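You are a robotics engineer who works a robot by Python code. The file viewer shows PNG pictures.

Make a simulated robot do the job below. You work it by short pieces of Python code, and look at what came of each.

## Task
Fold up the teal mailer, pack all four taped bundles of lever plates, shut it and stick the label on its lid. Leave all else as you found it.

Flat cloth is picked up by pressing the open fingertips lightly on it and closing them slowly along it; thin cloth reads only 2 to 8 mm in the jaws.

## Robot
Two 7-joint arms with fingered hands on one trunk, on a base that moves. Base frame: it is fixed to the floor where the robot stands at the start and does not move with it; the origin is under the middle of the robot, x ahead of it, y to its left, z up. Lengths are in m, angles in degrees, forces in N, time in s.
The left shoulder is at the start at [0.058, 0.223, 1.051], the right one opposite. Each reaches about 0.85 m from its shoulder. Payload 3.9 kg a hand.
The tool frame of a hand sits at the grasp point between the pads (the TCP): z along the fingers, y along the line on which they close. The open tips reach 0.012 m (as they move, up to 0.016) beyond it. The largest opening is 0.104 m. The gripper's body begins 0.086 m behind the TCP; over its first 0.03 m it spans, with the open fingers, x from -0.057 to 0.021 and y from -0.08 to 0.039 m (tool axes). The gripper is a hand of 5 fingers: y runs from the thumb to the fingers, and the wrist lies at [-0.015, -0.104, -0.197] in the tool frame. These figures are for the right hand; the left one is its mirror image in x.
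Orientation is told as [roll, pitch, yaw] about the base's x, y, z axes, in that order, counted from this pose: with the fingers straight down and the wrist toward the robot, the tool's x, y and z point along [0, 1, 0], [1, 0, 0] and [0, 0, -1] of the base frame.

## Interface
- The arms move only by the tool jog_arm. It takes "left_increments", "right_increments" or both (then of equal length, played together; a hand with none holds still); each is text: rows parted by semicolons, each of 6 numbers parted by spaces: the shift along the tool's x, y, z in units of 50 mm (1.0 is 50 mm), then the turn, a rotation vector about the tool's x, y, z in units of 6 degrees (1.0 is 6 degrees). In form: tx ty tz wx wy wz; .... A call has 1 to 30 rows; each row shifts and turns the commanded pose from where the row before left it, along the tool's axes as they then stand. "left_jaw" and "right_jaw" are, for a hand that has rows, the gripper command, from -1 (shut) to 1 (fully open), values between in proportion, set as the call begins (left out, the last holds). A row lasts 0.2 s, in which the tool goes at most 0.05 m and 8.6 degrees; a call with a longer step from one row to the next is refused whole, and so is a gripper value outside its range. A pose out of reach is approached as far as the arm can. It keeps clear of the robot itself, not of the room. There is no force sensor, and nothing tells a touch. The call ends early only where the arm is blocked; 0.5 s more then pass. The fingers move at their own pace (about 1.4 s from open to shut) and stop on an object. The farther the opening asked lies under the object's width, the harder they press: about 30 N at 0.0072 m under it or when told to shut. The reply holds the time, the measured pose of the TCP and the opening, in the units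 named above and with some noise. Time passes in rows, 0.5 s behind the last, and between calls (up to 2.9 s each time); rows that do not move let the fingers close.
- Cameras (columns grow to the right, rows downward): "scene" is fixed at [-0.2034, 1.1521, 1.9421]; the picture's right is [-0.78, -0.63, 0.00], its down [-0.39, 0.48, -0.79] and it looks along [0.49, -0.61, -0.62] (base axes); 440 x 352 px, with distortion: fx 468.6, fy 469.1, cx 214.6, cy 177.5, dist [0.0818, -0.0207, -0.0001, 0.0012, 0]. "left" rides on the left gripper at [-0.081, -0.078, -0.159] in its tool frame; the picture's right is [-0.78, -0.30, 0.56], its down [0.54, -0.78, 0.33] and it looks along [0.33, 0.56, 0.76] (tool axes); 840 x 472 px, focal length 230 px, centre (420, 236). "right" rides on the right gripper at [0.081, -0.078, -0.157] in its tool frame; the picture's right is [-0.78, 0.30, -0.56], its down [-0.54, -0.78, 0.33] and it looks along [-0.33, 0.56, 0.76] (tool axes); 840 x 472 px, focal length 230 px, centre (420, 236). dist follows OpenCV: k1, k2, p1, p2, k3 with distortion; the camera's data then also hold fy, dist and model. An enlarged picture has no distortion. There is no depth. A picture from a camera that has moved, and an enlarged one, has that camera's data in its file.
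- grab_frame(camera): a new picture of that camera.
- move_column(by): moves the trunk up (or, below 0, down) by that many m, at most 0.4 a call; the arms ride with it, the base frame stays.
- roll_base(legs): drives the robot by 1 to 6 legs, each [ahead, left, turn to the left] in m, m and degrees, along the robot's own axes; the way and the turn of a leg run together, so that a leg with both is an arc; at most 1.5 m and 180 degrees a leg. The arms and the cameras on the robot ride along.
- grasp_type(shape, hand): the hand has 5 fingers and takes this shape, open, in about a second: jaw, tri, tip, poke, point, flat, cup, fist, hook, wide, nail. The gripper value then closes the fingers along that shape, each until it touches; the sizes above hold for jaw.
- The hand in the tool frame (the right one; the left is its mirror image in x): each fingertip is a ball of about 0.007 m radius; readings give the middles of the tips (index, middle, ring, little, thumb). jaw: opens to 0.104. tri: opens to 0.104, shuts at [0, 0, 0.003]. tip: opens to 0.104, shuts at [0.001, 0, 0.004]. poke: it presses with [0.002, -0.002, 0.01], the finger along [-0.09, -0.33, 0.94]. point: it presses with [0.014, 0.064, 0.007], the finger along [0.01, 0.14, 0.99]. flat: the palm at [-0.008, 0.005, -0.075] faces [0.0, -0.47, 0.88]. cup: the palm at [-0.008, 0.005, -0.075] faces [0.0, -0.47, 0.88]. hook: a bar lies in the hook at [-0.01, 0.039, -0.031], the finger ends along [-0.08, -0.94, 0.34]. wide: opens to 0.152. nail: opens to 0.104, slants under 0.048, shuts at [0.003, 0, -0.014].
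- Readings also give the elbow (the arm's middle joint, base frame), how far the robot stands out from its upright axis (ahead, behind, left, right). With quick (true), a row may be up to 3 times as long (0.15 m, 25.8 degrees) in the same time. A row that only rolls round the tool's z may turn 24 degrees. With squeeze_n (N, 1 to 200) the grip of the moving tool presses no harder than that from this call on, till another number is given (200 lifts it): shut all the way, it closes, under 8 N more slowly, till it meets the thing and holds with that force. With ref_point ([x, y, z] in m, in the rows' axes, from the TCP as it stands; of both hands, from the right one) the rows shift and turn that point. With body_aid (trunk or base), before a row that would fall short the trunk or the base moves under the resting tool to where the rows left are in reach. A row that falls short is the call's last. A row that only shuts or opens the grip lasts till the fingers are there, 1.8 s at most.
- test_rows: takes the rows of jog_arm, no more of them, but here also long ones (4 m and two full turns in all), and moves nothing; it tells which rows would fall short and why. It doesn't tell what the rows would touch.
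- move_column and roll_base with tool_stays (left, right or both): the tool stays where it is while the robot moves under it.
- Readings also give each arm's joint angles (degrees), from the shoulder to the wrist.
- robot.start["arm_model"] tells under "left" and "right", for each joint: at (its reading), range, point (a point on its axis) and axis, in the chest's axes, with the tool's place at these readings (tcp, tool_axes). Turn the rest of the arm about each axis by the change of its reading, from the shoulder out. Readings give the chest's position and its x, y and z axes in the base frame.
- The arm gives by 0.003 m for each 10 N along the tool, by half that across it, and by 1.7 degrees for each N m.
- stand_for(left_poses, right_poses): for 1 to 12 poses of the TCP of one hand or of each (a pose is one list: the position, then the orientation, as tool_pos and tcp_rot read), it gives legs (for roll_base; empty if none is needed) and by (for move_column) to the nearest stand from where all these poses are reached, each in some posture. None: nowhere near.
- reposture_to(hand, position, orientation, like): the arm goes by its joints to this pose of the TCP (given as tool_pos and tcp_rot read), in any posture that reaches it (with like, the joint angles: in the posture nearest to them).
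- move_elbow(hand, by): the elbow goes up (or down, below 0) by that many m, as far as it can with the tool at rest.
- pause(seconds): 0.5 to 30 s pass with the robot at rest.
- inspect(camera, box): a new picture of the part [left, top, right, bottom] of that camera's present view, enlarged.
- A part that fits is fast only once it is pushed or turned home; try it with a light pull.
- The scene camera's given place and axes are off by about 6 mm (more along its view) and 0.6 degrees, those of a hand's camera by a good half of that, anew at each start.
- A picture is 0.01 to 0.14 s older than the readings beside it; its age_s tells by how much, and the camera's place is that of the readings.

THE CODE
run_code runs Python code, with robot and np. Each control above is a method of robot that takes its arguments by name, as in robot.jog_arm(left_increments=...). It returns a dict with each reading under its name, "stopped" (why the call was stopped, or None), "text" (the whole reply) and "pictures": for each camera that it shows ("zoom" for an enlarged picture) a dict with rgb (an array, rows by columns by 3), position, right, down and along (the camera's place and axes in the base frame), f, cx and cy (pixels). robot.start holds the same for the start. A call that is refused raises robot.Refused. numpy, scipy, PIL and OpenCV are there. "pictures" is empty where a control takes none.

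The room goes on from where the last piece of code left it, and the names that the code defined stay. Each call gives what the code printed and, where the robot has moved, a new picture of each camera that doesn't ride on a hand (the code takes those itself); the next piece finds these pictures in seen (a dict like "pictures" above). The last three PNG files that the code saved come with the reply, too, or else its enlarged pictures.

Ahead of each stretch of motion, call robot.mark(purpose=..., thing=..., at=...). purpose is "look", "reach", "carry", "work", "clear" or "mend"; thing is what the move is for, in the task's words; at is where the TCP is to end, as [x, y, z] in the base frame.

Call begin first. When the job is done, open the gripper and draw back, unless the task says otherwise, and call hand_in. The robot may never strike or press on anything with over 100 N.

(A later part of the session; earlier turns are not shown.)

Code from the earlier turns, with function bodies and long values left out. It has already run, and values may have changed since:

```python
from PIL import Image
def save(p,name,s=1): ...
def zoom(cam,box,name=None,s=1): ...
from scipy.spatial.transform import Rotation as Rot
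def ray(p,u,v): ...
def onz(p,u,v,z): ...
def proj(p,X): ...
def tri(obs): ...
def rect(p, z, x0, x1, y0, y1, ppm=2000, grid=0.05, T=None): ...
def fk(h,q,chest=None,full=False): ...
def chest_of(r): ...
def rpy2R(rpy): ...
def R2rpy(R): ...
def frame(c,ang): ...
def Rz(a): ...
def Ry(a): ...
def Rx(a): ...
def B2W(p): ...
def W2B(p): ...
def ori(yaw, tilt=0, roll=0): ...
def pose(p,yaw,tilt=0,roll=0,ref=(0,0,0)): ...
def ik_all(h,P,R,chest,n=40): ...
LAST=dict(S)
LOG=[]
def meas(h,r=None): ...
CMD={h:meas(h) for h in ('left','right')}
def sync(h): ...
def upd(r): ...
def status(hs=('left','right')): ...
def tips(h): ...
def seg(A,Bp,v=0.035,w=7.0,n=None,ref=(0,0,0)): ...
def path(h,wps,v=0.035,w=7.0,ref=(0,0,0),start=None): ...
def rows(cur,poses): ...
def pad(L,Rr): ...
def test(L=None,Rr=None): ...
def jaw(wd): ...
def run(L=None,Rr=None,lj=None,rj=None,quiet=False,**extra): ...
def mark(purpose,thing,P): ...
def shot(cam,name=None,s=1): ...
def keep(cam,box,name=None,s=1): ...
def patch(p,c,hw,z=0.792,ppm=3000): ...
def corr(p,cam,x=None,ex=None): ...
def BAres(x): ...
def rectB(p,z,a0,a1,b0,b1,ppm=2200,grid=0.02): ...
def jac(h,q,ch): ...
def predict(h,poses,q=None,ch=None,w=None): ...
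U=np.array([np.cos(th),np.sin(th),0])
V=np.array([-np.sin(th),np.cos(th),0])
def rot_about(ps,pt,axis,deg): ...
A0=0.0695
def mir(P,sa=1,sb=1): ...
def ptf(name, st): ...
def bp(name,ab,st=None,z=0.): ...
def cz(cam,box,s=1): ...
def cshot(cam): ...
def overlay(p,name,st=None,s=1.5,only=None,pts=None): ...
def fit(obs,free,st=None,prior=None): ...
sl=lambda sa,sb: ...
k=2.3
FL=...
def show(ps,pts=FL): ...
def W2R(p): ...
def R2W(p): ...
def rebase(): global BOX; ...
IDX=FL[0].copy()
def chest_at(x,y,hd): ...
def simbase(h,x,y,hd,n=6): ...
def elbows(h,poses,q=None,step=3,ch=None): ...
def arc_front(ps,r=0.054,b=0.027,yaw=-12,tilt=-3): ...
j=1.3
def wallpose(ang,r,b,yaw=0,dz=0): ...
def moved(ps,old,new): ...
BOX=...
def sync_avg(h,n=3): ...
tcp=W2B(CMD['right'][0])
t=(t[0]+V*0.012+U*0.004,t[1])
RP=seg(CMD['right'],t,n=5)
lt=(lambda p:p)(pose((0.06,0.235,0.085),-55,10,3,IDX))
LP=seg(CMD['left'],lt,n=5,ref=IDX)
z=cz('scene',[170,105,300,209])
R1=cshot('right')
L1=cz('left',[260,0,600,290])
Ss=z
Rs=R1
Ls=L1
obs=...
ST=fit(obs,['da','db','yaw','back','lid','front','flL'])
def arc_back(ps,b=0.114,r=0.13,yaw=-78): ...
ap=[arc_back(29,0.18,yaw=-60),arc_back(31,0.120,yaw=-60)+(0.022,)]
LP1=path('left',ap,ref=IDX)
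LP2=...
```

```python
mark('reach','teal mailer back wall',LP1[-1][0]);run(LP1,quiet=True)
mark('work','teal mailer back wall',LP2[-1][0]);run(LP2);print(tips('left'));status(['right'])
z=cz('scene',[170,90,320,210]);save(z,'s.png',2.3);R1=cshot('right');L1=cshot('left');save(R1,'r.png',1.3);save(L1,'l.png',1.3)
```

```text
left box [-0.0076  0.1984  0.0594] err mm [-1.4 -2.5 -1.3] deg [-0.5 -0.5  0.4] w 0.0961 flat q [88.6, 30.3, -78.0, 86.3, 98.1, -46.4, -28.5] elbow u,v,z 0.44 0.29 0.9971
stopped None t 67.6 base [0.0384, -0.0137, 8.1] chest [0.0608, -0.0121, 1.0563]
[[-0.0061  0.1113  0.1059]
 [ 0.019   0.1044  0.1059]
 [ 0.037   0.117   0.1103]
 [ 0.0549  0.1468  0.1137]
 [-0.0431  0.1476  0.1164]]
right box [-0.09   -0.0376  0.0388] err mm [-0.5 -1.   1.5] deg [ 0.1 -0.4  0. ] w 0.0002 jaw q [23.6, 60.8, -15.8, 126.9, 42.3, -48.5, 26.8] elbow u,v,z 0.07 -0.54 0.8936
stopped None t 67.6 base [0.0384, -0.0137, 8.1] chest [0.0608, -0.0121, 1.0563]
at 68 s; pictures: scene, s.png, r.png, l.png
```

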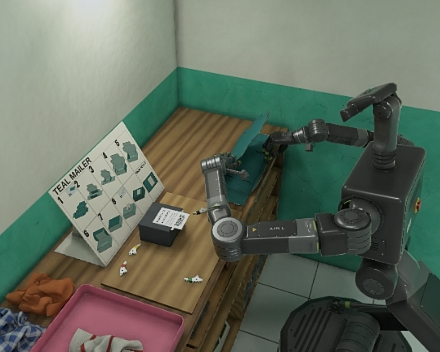

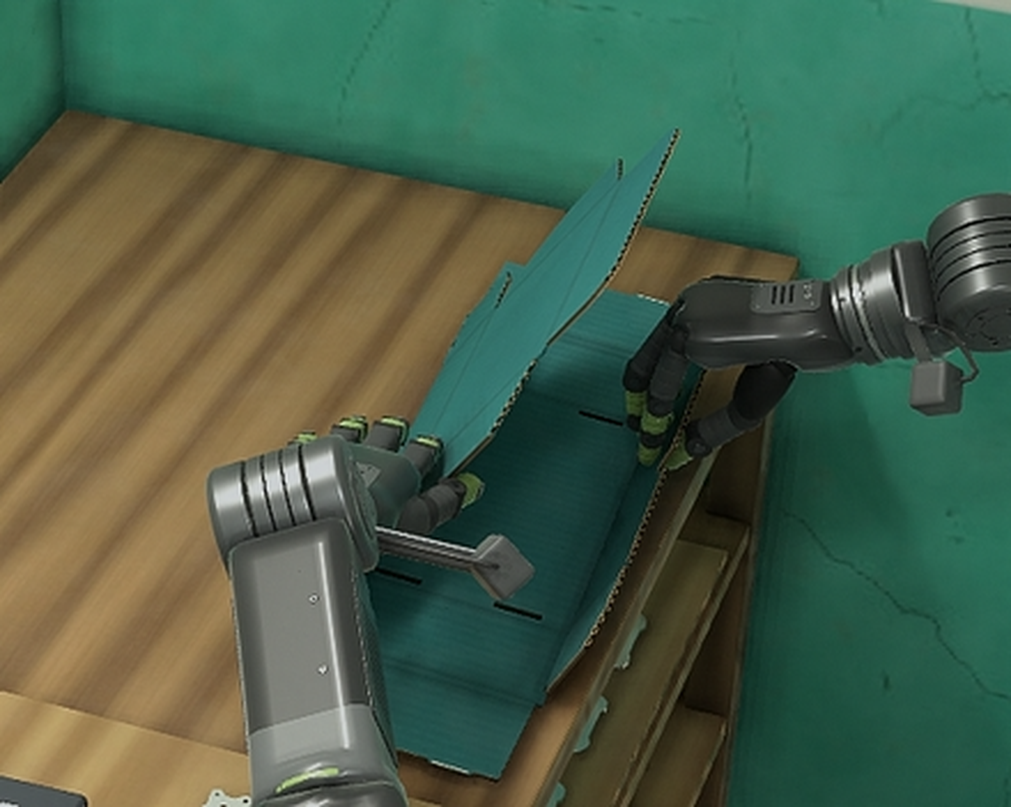

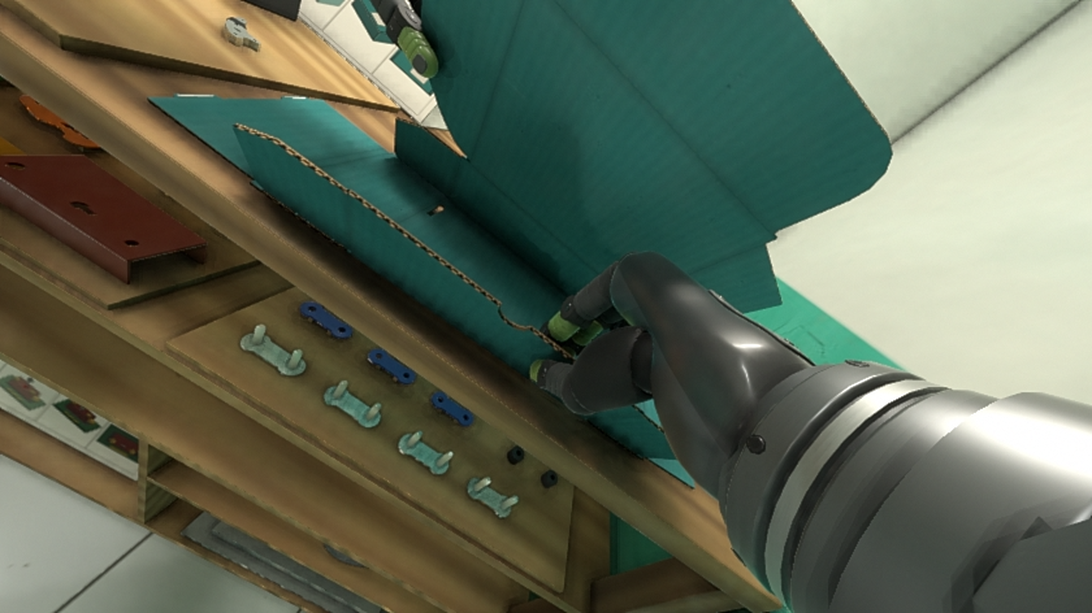

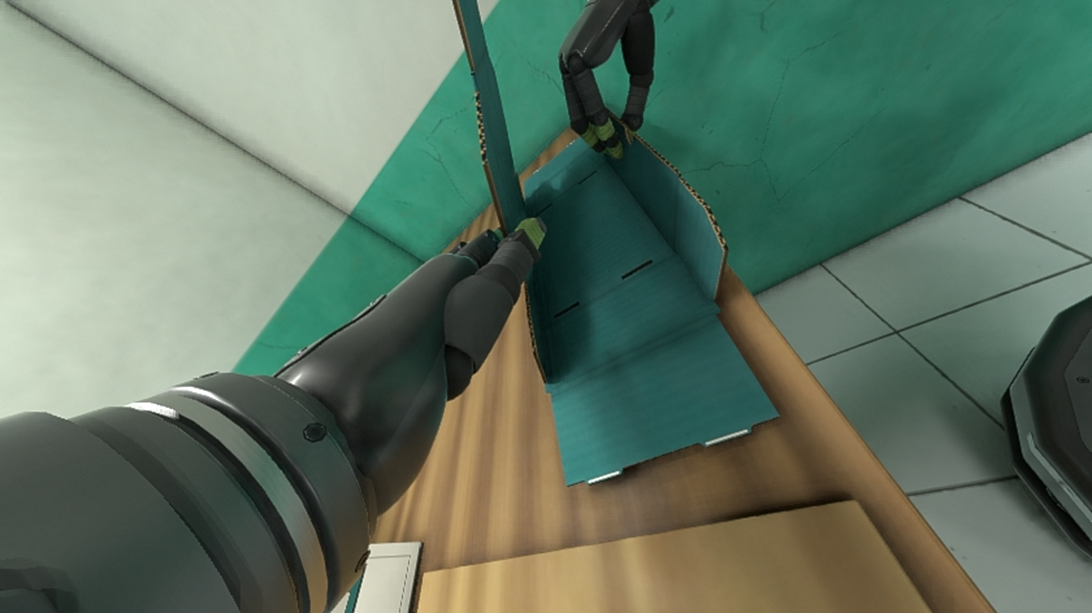

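```python
Ss=z;Rs=R1;Ls=L1
obs=[(Ss,'base',sl(-1,1),(518/k,610/k)),(Ss,'inL',(-0.064,0.2445),(498/k,778/k)),(Ss,'lid',(0.27,0.0975),(545/k,350/k)),(Ss,'tuck',(0.324,-0.088),(678/k,130/k)),(Ss,'flR',(0.243,-0.1535),(621/k,160/k)),(Ss,'base',sl(-1,-1),(602/k,418/k)),
(Ls,'base',sl(-1,1),(637/j,270/j)),(Ls,'base',sl(1,1),(566/j,310/j)),(Ls,'base',sl(-1,-1),(588/j,177/j)),(Ls,'inL',(-0.064,0.2445),(779/j,415/j)),(Ls,'inL',(0.064,0.2445),(566/j,485/j)),(Ls,'efL',(-0.117,0.1705),(725/j,250/j)),(Ls,'lid',(0.27,0.0975),(472/j,72/j)),(Ls,'ebL',(0.077,0.1705),(545/j,381/j)),
(Rs,'inL',(-0.064,0.2445),(148/j,97/j)),(Rs,'efL',(-0.117,0.1705),(235/j,125/j)),(Rs,'ebL',(0.117,0.1705),(397/j,119/j)),(Rs,'lid',(0.137,0.0975),(468/j,158/j)),(Rs,'lid',(0.27,-0.0975),(777/j,237/j)),(Rs,'flR',(0.243,-0.1535),(781/j,304/j))]
ST.update(back=115);ST=fit(obs,['da','db','dz','yaw','pitch','roll','back','lid','front','flL']);overlay(Ls,'l.png',s=1.3)
```

```text
{'da': -0.0094, 'db': 0.0121, 'dz': 0.007, 'yaw': 8.4, 'pitch': 6.2, 'roll': -0.0, 'back': 113.7, 'lid': 4.3, 'front': 69.2, 'flL': 11.5} res mm [0.2 0.9 1.1 3.1 1.3 0.6 0.9 0.5 0.6 1.4 1.8 0.4 0.9 2.2 2.6 0.3 0.6 4.8 2.4 2. ]
at 68 s; pictures: l.png
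```

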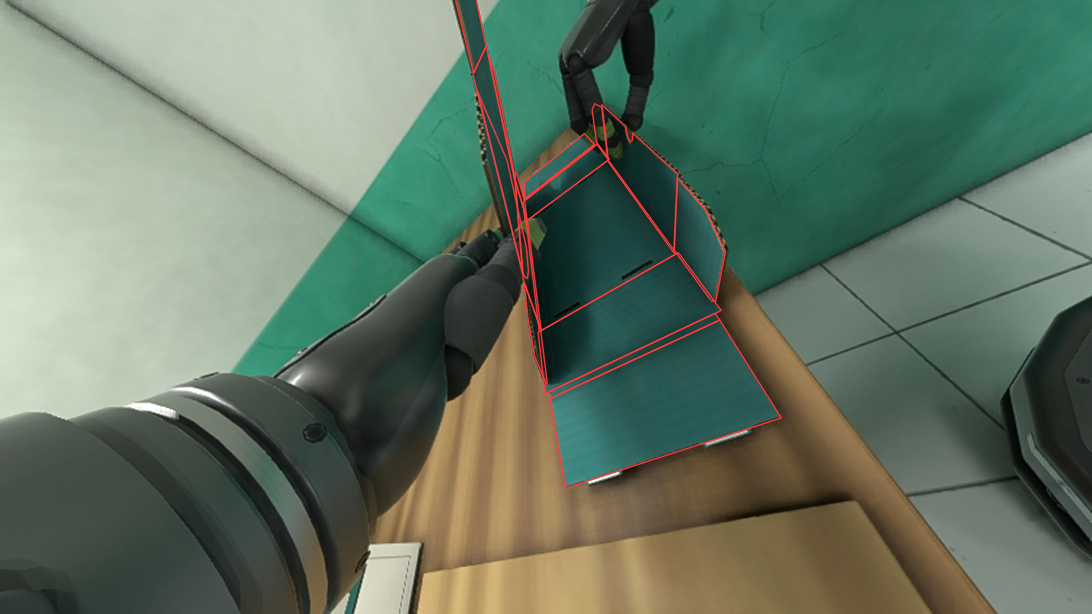

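```python
LP=[arc_back(p_,0.112,yaw=-80) for p_ in (127,130,132)]
mark('work','teal mailer back wall',LP[-1][0]);run(LP,quiet=True)
La=cshot('left')
r=robot.pause(seconds=25);upd(r)
Lb=cshot('left');Image.fromarray(np.hstack([La['rgb'][:,300:680],Lb['rgb'][:,300:680]])).resize((1292,802)).save('a.png')
LP=[arc_back(p_,0.112+0.012*max(0,(100-p_)/60),yaw=-80+14*max(0,(100-p_)/60)) for p_ in (124,114,104,94,84,74,65,57,50,44)]
mark('clear','teal mailer back wall',LP[-1][0]);run(LP)
z=cz('scene',[170,90,320,210]);save(z,'s.png',2.3);R1=cshot('right');L1=cshot('left');save(L1,'l.png',1.3)
```

```text
left box [0.139  0.209  0.0509] err mm [-1.  -0.   7.7] deg [-1.9  0.6  0.1] w 0.0959 flat q [89.7, 12.5, -71.4, 42.7, 103.9, -50.5, -45.6] elbow u,v,z 0.45 0.18 1.0022
stopped None t 96.3 base [0.0384, -0.0136, 8.1] chest [0.0604, -0.0117, 1.0563]
at 97 s; pictures: scene, a.png, s.png, l.png
```

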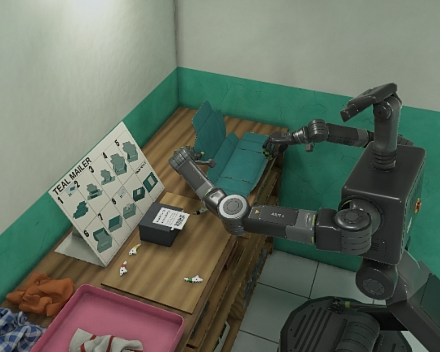

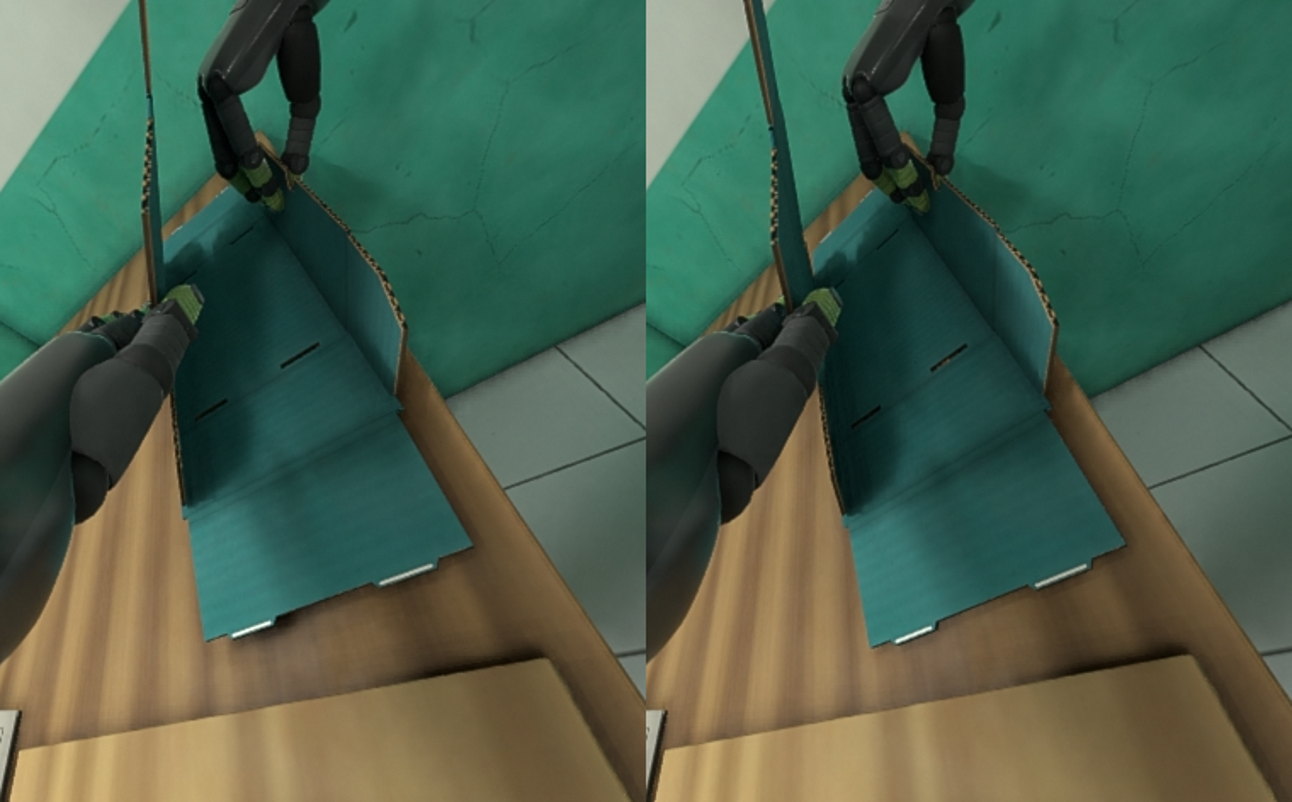

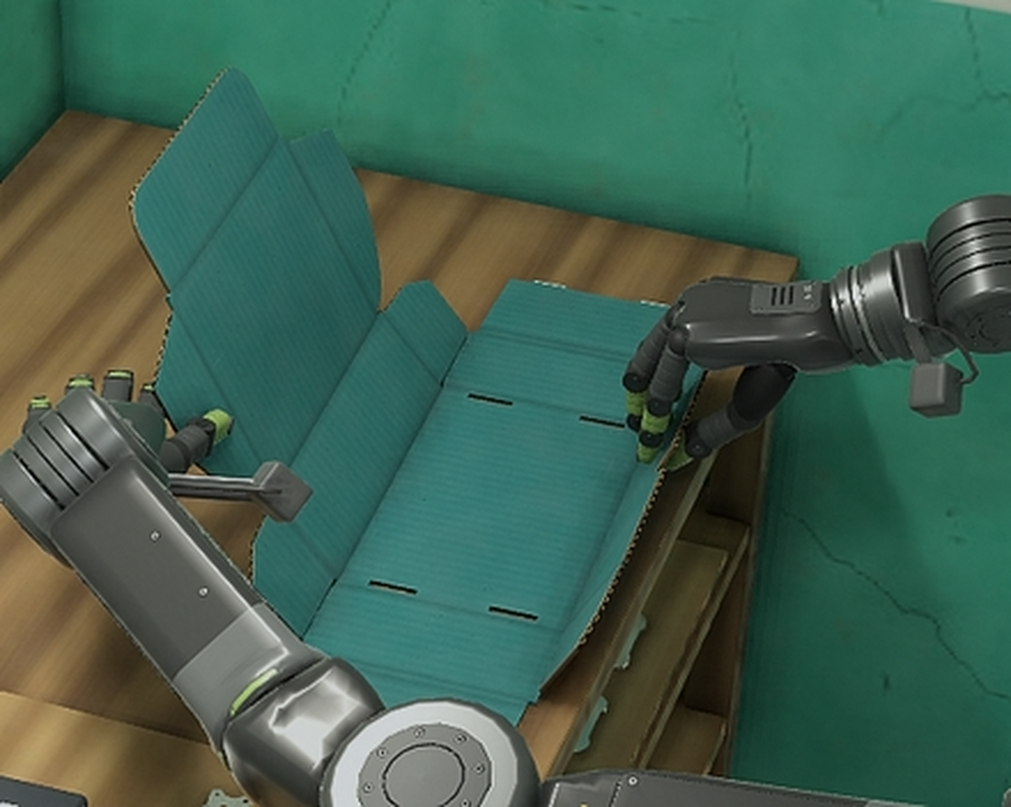

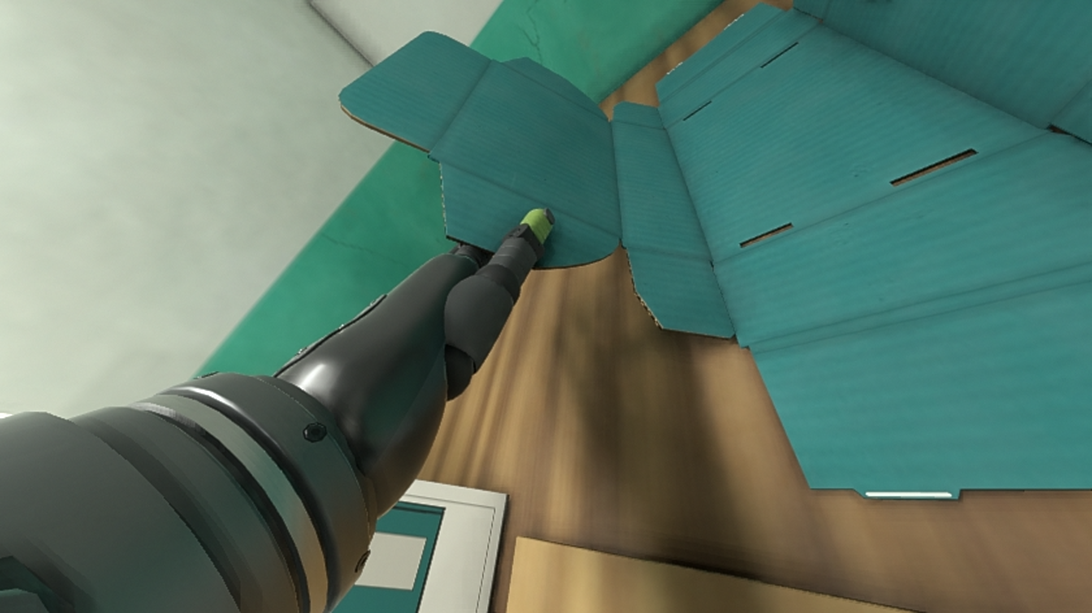

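```python
print(tips('left'))
P,R=CMD['left'];d=Rz(BOX['ang'])@np.array([-0.02,0.075,0.012])
LP=path('left',[(P+d,R)],v=0.02)
mark('clear','teal mailer back wall',LP[-1][0]);run(LP)
z=cz('scene',[170,90,320,210]);save(z,'s.png',2.3);R1=cshot('right');L1=cshot('left');save(L1,'l.png',1.3);save(R1,'r.png',1.3)
```

```text
[[0.1631 0.1255 0.0991]
 [0.1868 0.1246 0.0986]
 [0.2017 0.141  0.1022]
 [0.2113 0.1742 0.1046]
 [0.1089 0.1529 0.1112]]
left box [0.1179 0.2787 0.0539] err mm [-2.  -5.3 -1.3] deg [ 0.  -0.1 -0.6] w 0.0959 flat q [88.6, 26.1, -72.6, 58.8, 103.5, -51.4, -42.7] elbow u,v,z 0.44 0.26 0.9982
stopped None t 98.4 base [0.0384, -0.0137, 8.1] chest [0.0613, -0.012, 1.0568]
at 99 s; pictures: scene, s.png, l.png, r.png
```

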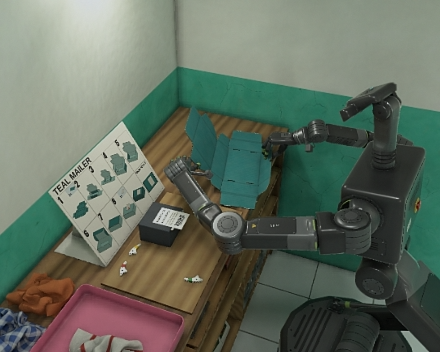

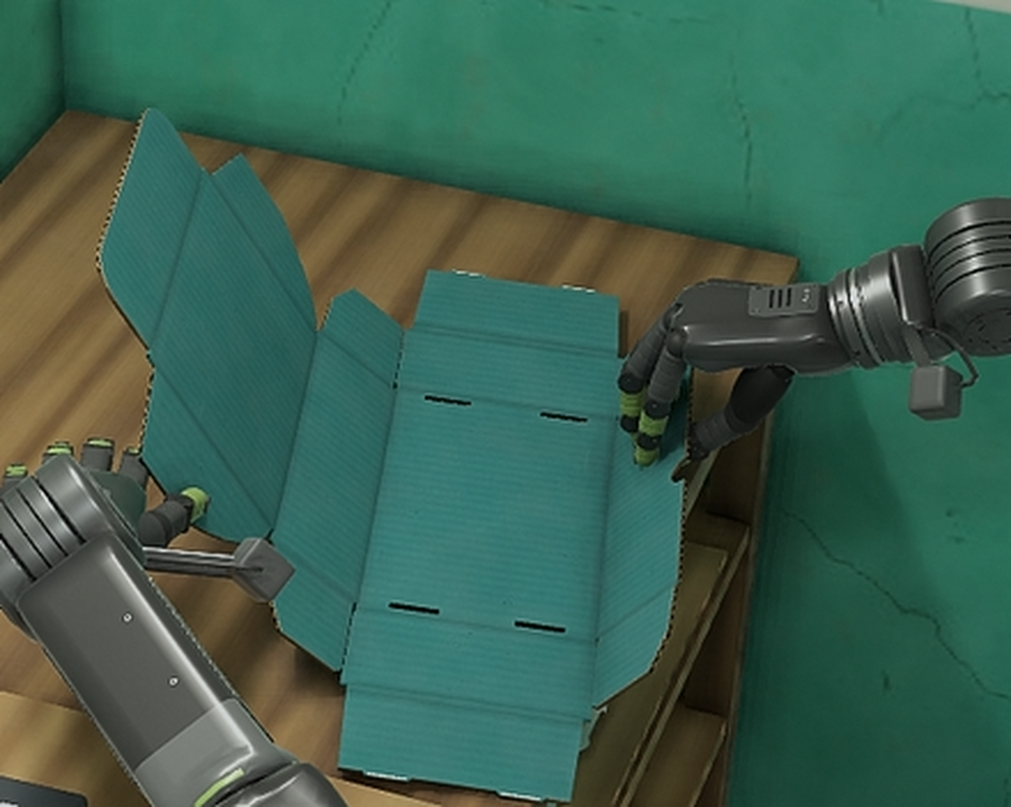

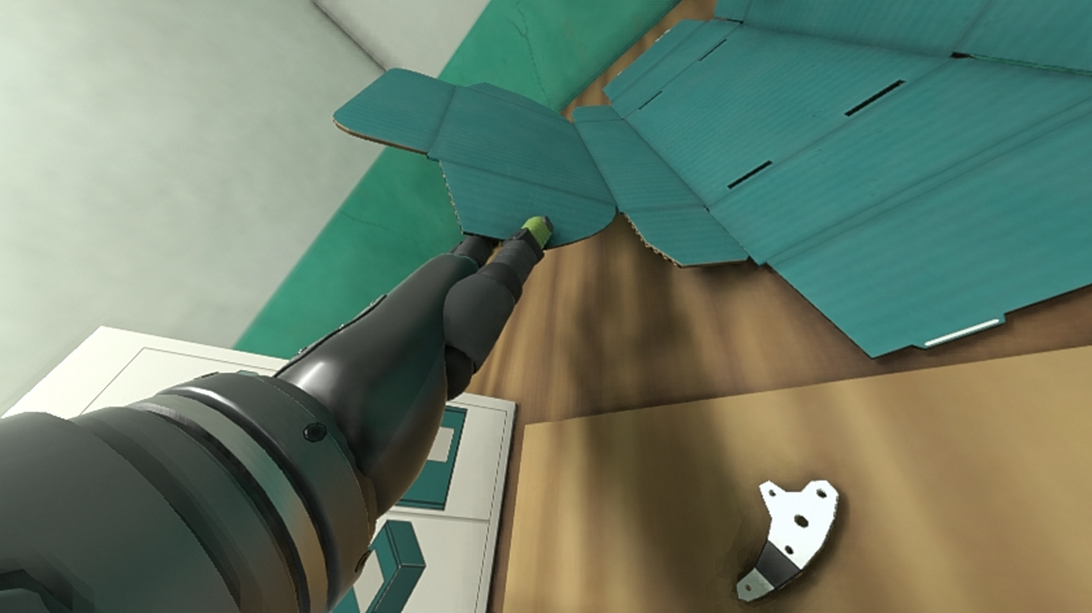

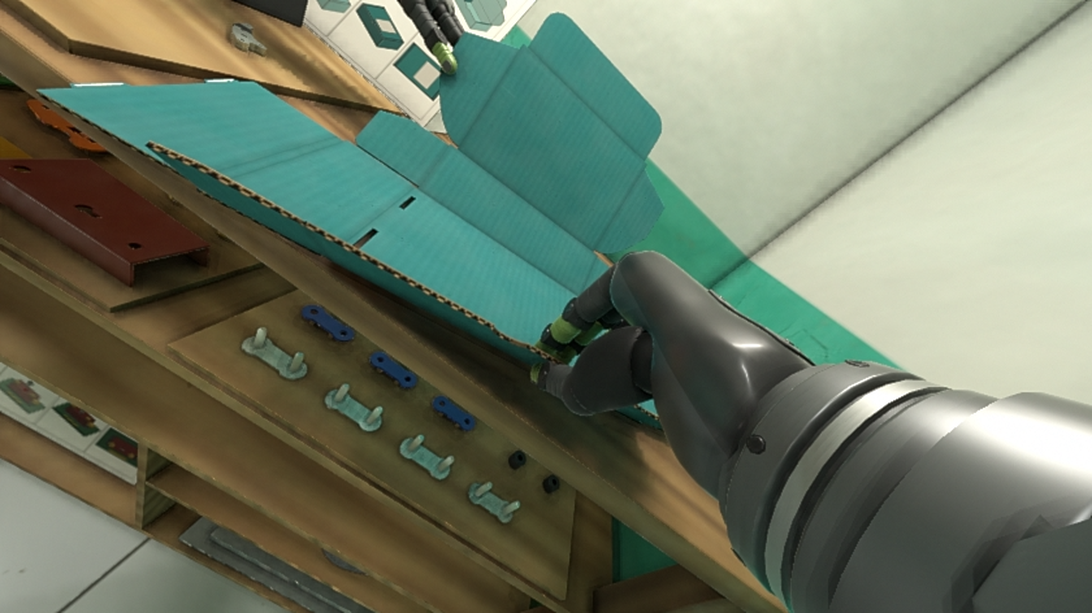

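```python
print(LAST['left_fingertips'],LAST['right_fingertips']);print(tips('left'))
Ss=z;Rs=R1;Ls=L1
obs=[(Ss,'base',sl(-1,1),(540/k,626/k)),(Ss,'base',sl(1,1),(414/k,607/k)),(Ss,'base',sl(1,-1),(447/k,400/k)),(Ss,'base',sl(-1,-1),(564/k,416/k)),(Ss,'inL',(0.064,0.2445),(338/k,765/k)),(Ss,'inR',(0.064,-0.2445),(428/k,270/k)),(Ss,'inR',(-0.064,-0.2445),(619/k,296/k)),(Ss,'lid',(0.27,0.0975),(148/k,353/k)),(Ss,'lid',(0.137,0.0975),(274/k,533/k)),(Ss,'flR',(0.243,-0.1535),(241/k,154/k)),(Ss,'flL',(0.243,0.1535),(140/k,455/k)),(Ss,'efL',(-0.117,0.1705),(651/k,668/k)),
(Ls,'base',sl(-1,1),(874/j,98/j)),(Ls,'base',sl(1,1),(750/j,174/j)),(Ls,'inL',(0.064,0.2445),(872/j,357/j)),(Ls,'lid',(0.27,0.0975),(427/j,154/j)),(Ls,'flL',(0.243,0.1535),(463/j,233/j)),(Ls,'lid',(0.137,0.0975),(617/j,210/j)),(Ls,'ebL',(0.117,0.1705),(680/j,265/j)),
(Rs,'inL',(-0.064,0.2445),(37/j,89/j)),(Rs,'efL',(-0.117,0.1705),(148/j,145/j)),(Rs,'ebL',(0.117,0.1705),(380/j,111/j)),(Rs,'flL',(0.243,0.1535),(465/j,32/j)),(Rs,'flR',(0.243,-0.1535),(664/j,208/j))]
ST.update(back=55,pitch=0);ST=fit(obs,['da','db','dz','yaw','pitch','roll','back','lid','front','flL'])
save(cz('left',[320,130,480,260]),'a.png',1.3);save(cz('scene',[170,140,243,198]),'b.png',2.2);save(cz('right',[290,0,430,90]),'c.png',1.3)
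```

```text
[[-0.011, 0.0948, -0.0249], [0.011, 0.1058, -0.0197], [0.0314, 0.098, -0.0247], [0.0539, 0.073, -0.0331], [-0.0452, 0.0542, -0.0461]] [[0.0036, 0.0026, 0.0042], [-0.0113, 0.0052, 0.0052], [-0.0283, 0.0036, -0.0008], [-0.0419, 0.0012, -0.0125], [-0.0013, -0.0088, 0.0027]]
[[0.139  0.1942 0.1002]
 [0.1641 0.1921 0.0993]
 [0.1791 0.2081 0.1037]
 [0.1891 0.2411 0.1073]
 [0.0893 0.2212 0.1085]]
{'da': -0.0101, 'db': 0.0288, 'dz': 0.0071, 'yaw': 19.2, 'pitch': 4.6, 'roll': -1.1, 'back': 34.2, 'lid': 21.2, 'front': 53.1, 'flL': -14.3} res mm [1.5 1.  0.3 0.7 0.9 1.6 0.1 2.3 2.9 0.7 1.1 0.6 1.5 1.8 1.  2.  0.3 2.1 1.2 3.6 0.8 1.  0.5 1.6]
at 99 s; pictures: a.png, b.png, c.png
```

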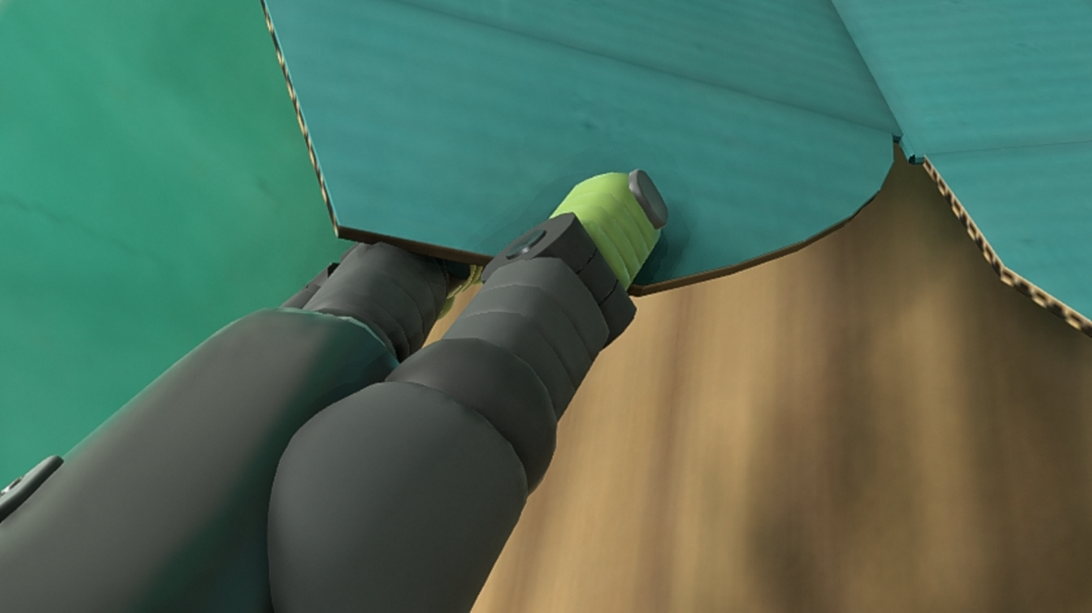

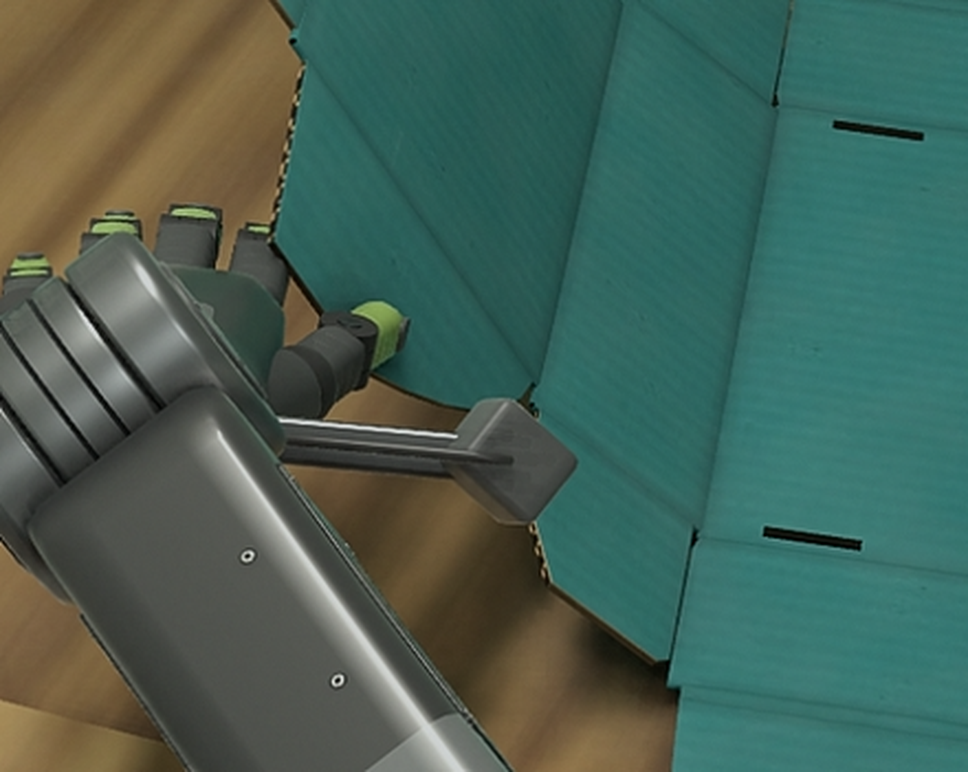

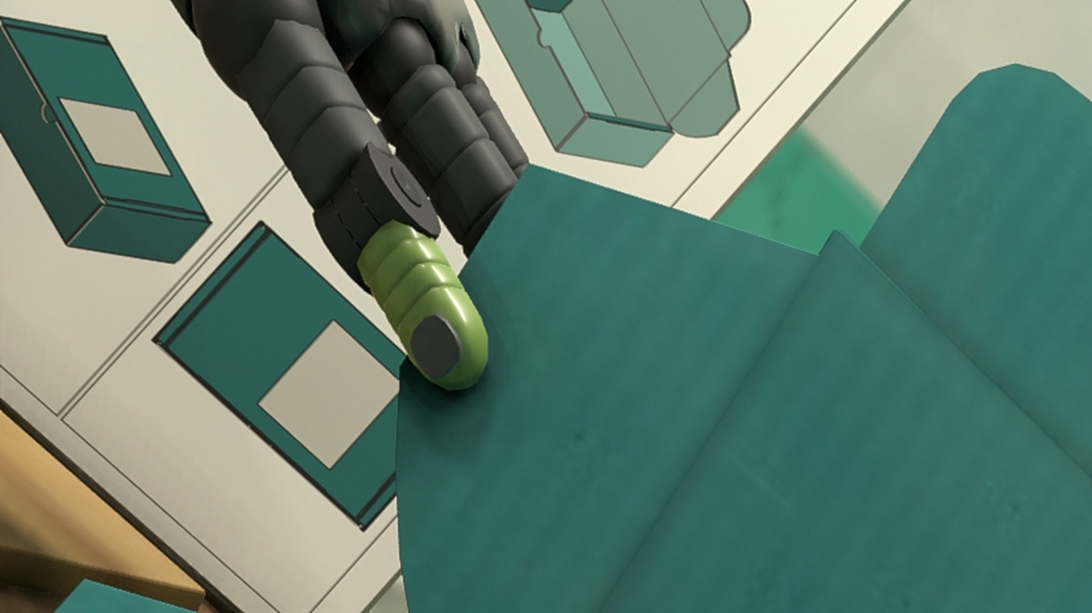

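```python
rebase();sync('left')
THB=FL[4].copy();pt=W2B(CMD['left'][0]+CMD['left'][1]@THB);print(pt,np.hypot(pt[0]-A0,pt[2]),np.degrees(np.arctan2(pt[2],pt[0]-A0)))
t=rot_about(CMD['left'],(A0,0,0.005),(0,1,0),-22)   # rigid turn with the lid
t=(t[0],CMD['left'][1]);t=(B2W(W2B(rot_about((B2W(pt),np.eye(3)),(A0,0,0.005),(0,1,0),-24)[0])),None)
Rn=Rot.from_rotvec(Rz(BOX['ang'])@np.array([0,1,0])*np.radians(14)).as_matrix()@CMD['left'][1]
t=(t[0]-Rn@THB,Rn);show(t)
LP=seg(CMD['left'],t,n=5,ref=THB)
if test(LP):
    mark('mend','teal mailer lid',t[0]);run(LP)
z=cz('scene',[170,90,320,210]);save(z,'s.png',2.3);R1=cshot('right');L1=cshot('left');save(L1,'l.png',1.3);save(R1,'r.png',1.3)
```

```text
box in room [-0.0523  0.0179  0.    ] 13.9
[0.16   0.1477 0.1091] 0.1417053909362531 50.32466360178957
[[0.142, 0.105, 0.12], [0.165, 0.097, 0.112], [0.185, 0.107, 0.113], [0.206, 0.134, 0.111], [0.11, 0.148, 0.137], [0.198, 0.195, 0.136], [0.074, 0.301, 0.222], [0.171, 0.342, 0.236]]
TEST: every row is in reach
left box [0.1409 0.1949 0.0702] err mm [ 2.5  1.  -2.7] deg [-0.2 -0.1  0.5] w 0.0 flat q [89.5, 29.3, -73.5, 67.3, 109.0, -55.8, -29.3] elbow u,v,z 0.44 0.28 1.0042
stopped None t 100.1 base [0.0384, -0.0137, 8.1] chest [0.0608, -0.0115, 1.0566]
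at 100 s; pictures: scene, s.png, l.png, r.png
```

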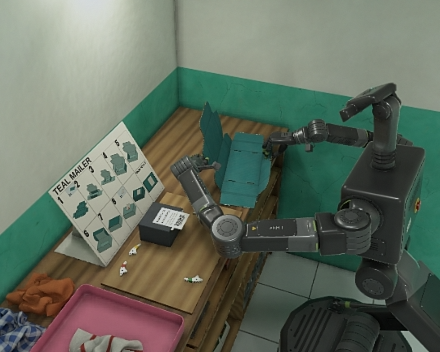

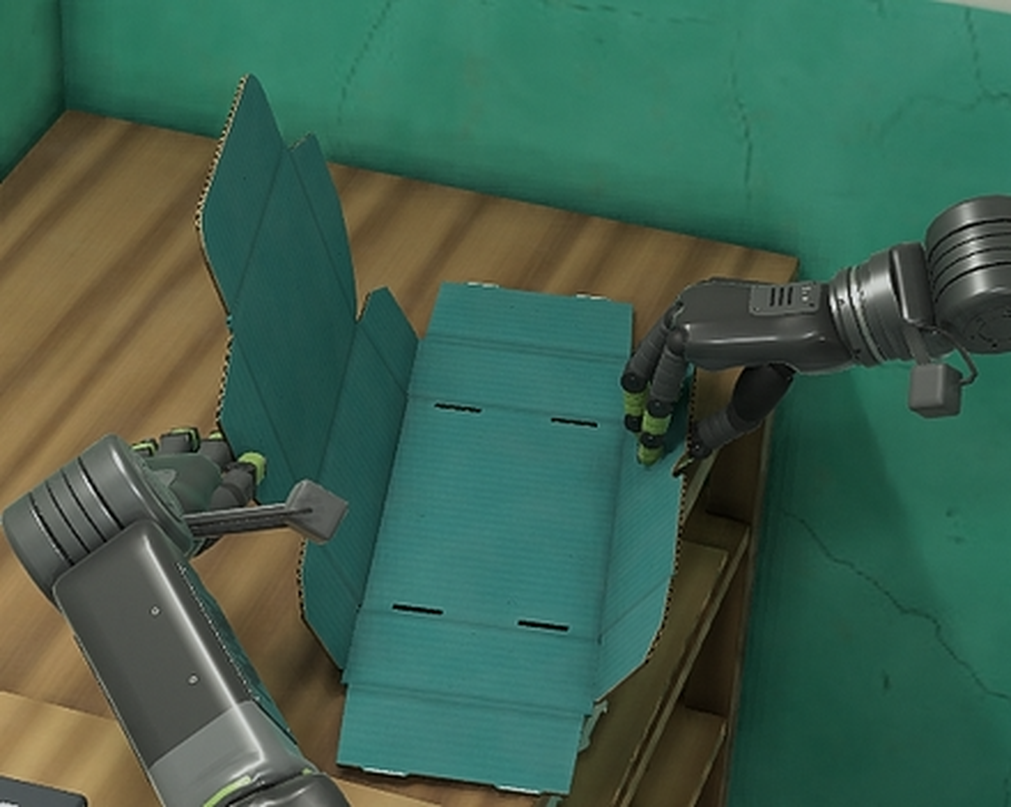

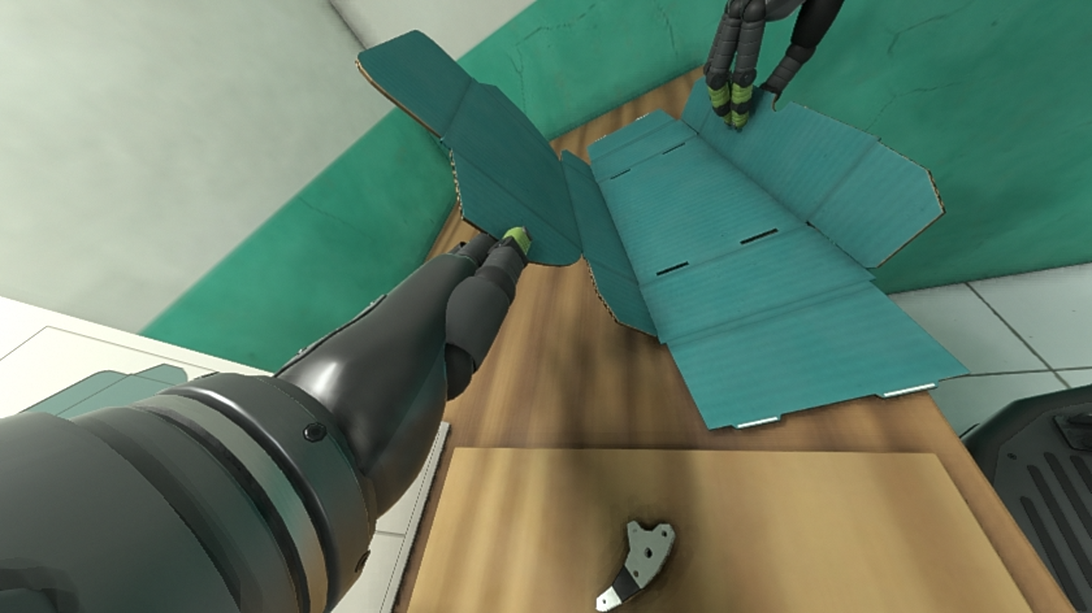

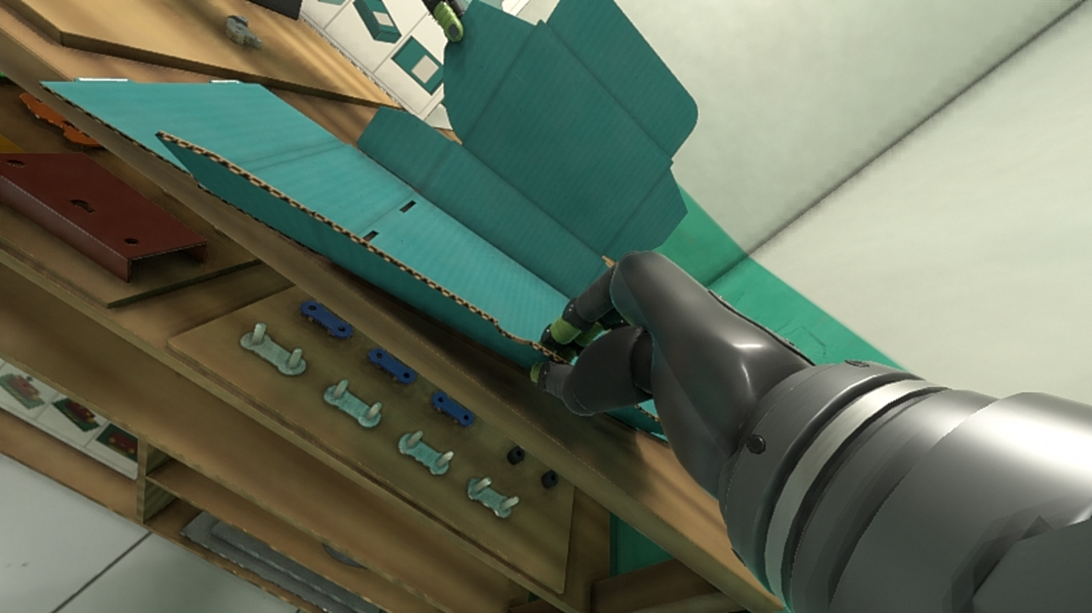

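```python
print(LAST['left_fingertips'])
for L_ in LOG: 
    if L_.get('left_shape')=='flat': print(L_['time_s'],L_['left_gripper_width'],L_['left_fingertips'][0],L_['left_fingertips'][4])
save(cz('left',[320,130,480,260]),'a.png',1.3);save(cz('scene',[180,135,253,193]),'b.png',2.2);save(cz('right',[290,0,430,90]),'c.png',1.3)
```

```text
[[-0.0146, 0.0981, -0.0266], [0.011, 0.1058, -0.0197], [0.0314, 0.098, -0.0247], [0.0539, 0.073, -0.0331], [-0.03, 0.0587, -0.0457]]
15.1 0.0961 [-0.0103, 0.0923, -0.0206] [-0.0462, 0.0527, -0.0459]
17.5 0.0 [-0.0107, 0.0968, -0.0252] [-0.0425, 0.0558, -0.0461]
18.6 0.0957 [-0.0122, 0.0948, -0.0243] [-0.0411, 0.0562, -0.0472]
20.0 0.0957 [-0.0101, 0.0961, -0.0247] [-0.0411, 0.0562, -0.0472]
21.7 0.0957 [-0.0101, 0.0961, -0.0247] [-0.0411, 0.0562, -0.0472]
23.4 0.0957 [-0.0105, 0.0957, -0.0234] [-0.0411, 0.0562, -0.0472]
26.8 0.0 [-0.0118, 0.0968, -0.0255] [-0.0411, 0.0562, -0.0472]
28.1 0.0961 [-0.0117, 0.0977, -0.0268] [-0.0411, 0.0562, -0.0472]
29.9 0.0961 [-0.0123, 0.096, -0.0251] [-0.0411, 0.0562, -0.0472]
31.9 0.0961 [-0.0123, 0.096, -0.0251] [-0.0411, 0.0562, -0.0472]
34.0 0.0961 [-0.0123, 0.096, -0.0251] [-0.0411, 0.0562, -0.0472]
37.4 0.0961 [-0.0123, 0.096, -0.0251] [-0.0411, 0.0562, -0.0472]
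45.5 0.0961 [-0.0123, 0.096, -0.0251] [-0.0411, 0.0562, -0.0472]
49.3 0.0961 [-0.0123, 0.096, -0.0251] [-0.0411, 0.0562, -0.0472]
51.0 0.0961 [-0.0123, 0.096, -0.0251] [-0.0411, 0.0562, -0.0472]
54.7 0.0961 [-0.0123, 0.096, -0.0251] [-0.0411, 0.0562, -0.0472]
56.9 0.0961 [-0.0123, 0.096, -0.0251] [-0.0411, 0.0562, -0.0472]
58.8 0.0961 [-0.0123, 0.096, -0.0251] [-0.0411, 0.0562, -0.0472]
60.7 0.0961 [-0.0123, 0.096, -0.0251] [-0.0411, 0.0562, -0.0472]
62.1 0.0961 [-0.0123, 0.096, -0.0251] [-0.0411, 0.0562, -0.0472]
64.0 0.0961 [-0.0105, 0.096, -0.0248] [-0.0423, 0.0562, -0.0469]
67.6 0.0961 [-0.0122, 0.0949, -0.0243] [-0.0404, 0.0566, -0.0474]
68.7 0.0 [-0.0114, 0.0956, -0.0228] [-0.0404, 0.0566, -0.0474]
93.7 0.0 [-0.0114, 0.1001, -0.0297] [-0.036, 0.0582, -0.0463]
96.3 0.0959 [-0.0102, 0.096, -0.0239] [-0.0478, 0.0541, -0.0498]
98.4 0.0959 [-0.011, 0.0948, -0.0249] [-0.0452, 0.0542, -0.0461]
100.1 0.0 [-0.0146, 0.0981, -0.0266] [-0.03, 0.0587, -0.0457]
at 100 s; pictures: a.png, b.png, c.png
```

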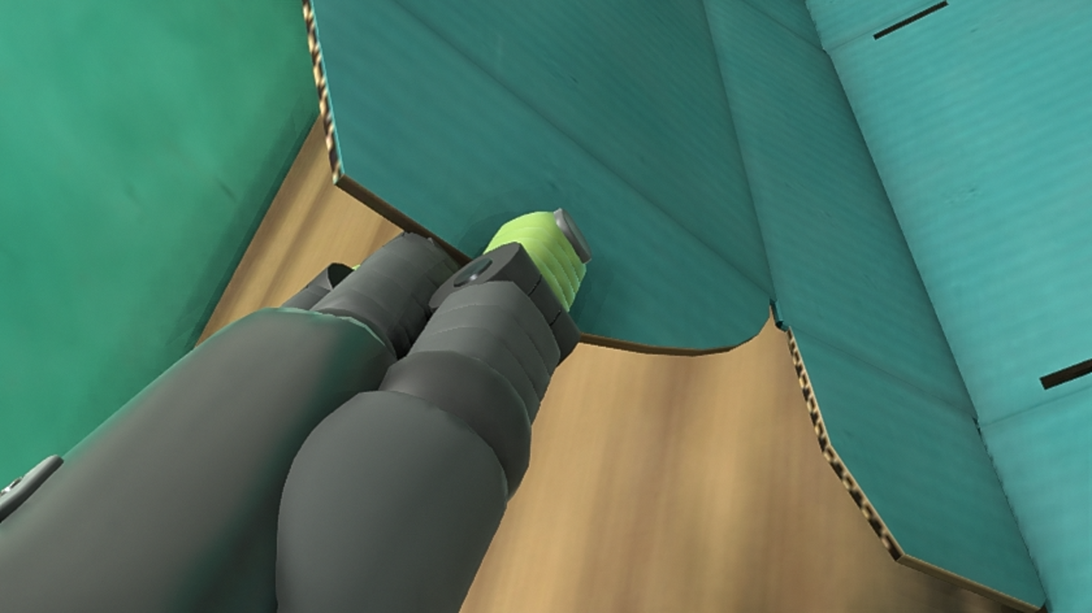

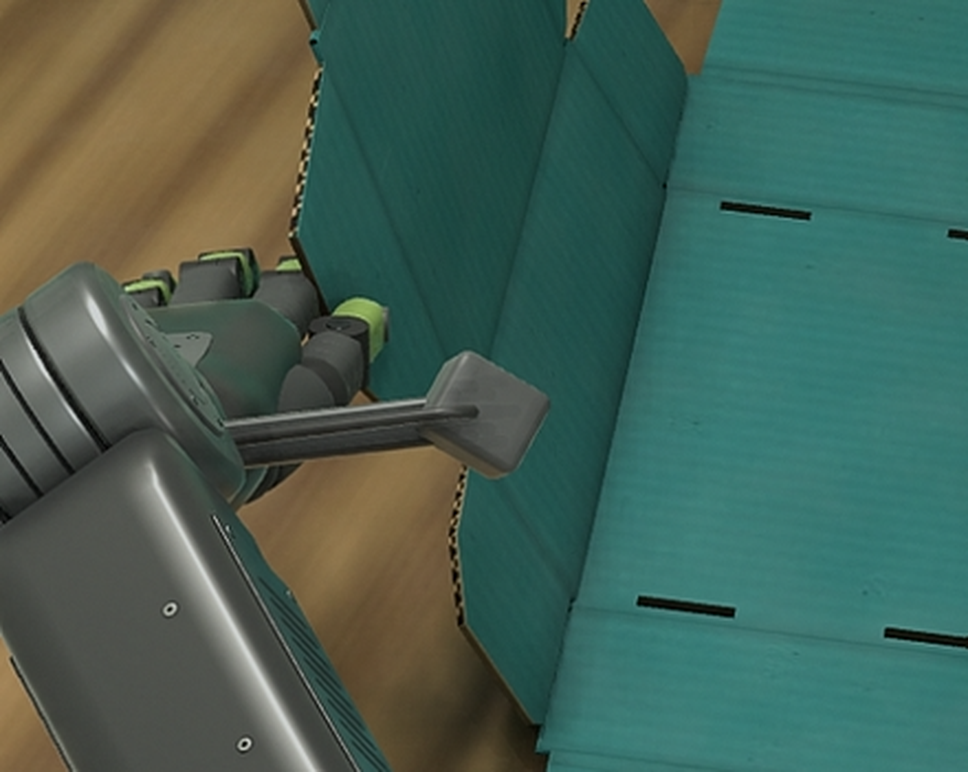

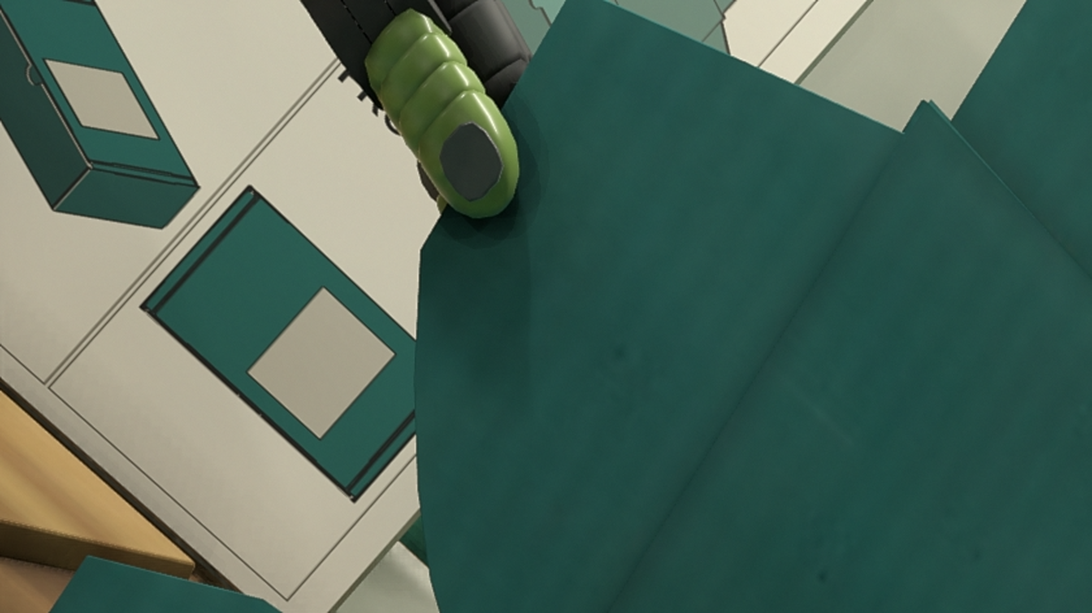

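```python
mark('clear','teal mailer lid',CMD['left'][0])
run([CMD['left']],lj=1.0);print(LAST['left_fingertips'],tips('left'))
z=cz('scene',[170,90,320,210]);save(z,'s.png',2.3);R1=cshot('right');L1=cshot('left');save(L1,'l.png',1.3);save(R1,'r.png',1.3)
```

```text
left box [0.1411 0.195  0.0704] err mm [ 2.7  1.1 -2.5] deg [-0.2 -0.2  0.5] w 0.0958 flat q [89.5, 29.4, -73.5, 67.4, 108.9, -55.7, -29.3] elbow u,v,z 0.44 0.28 1.0042
stopped None t 100.9 base [0.0384, -0.0137, 8.1] chest [0.0607, -0.0114, 1.0566]
[[-0.0146, 0.0951, -0.0236], [0.011, 0.1058, -0.0197], [0.0314, 0.098, -0.0247], [0.0542, 0.074, -0.0327], [-0.0317, 0.0595, -0.0471]] [[0.1416 0.1076 0.1169]
 [0.1674 0.0984 0.1112]
 [0.1872 0.1088 0.1108]
 [0.2079 0.1358 0.1092]
 [0.124  0.1463 0.1344]]
at 101 s; pictures: scene, s.png, l.png, r.png
```

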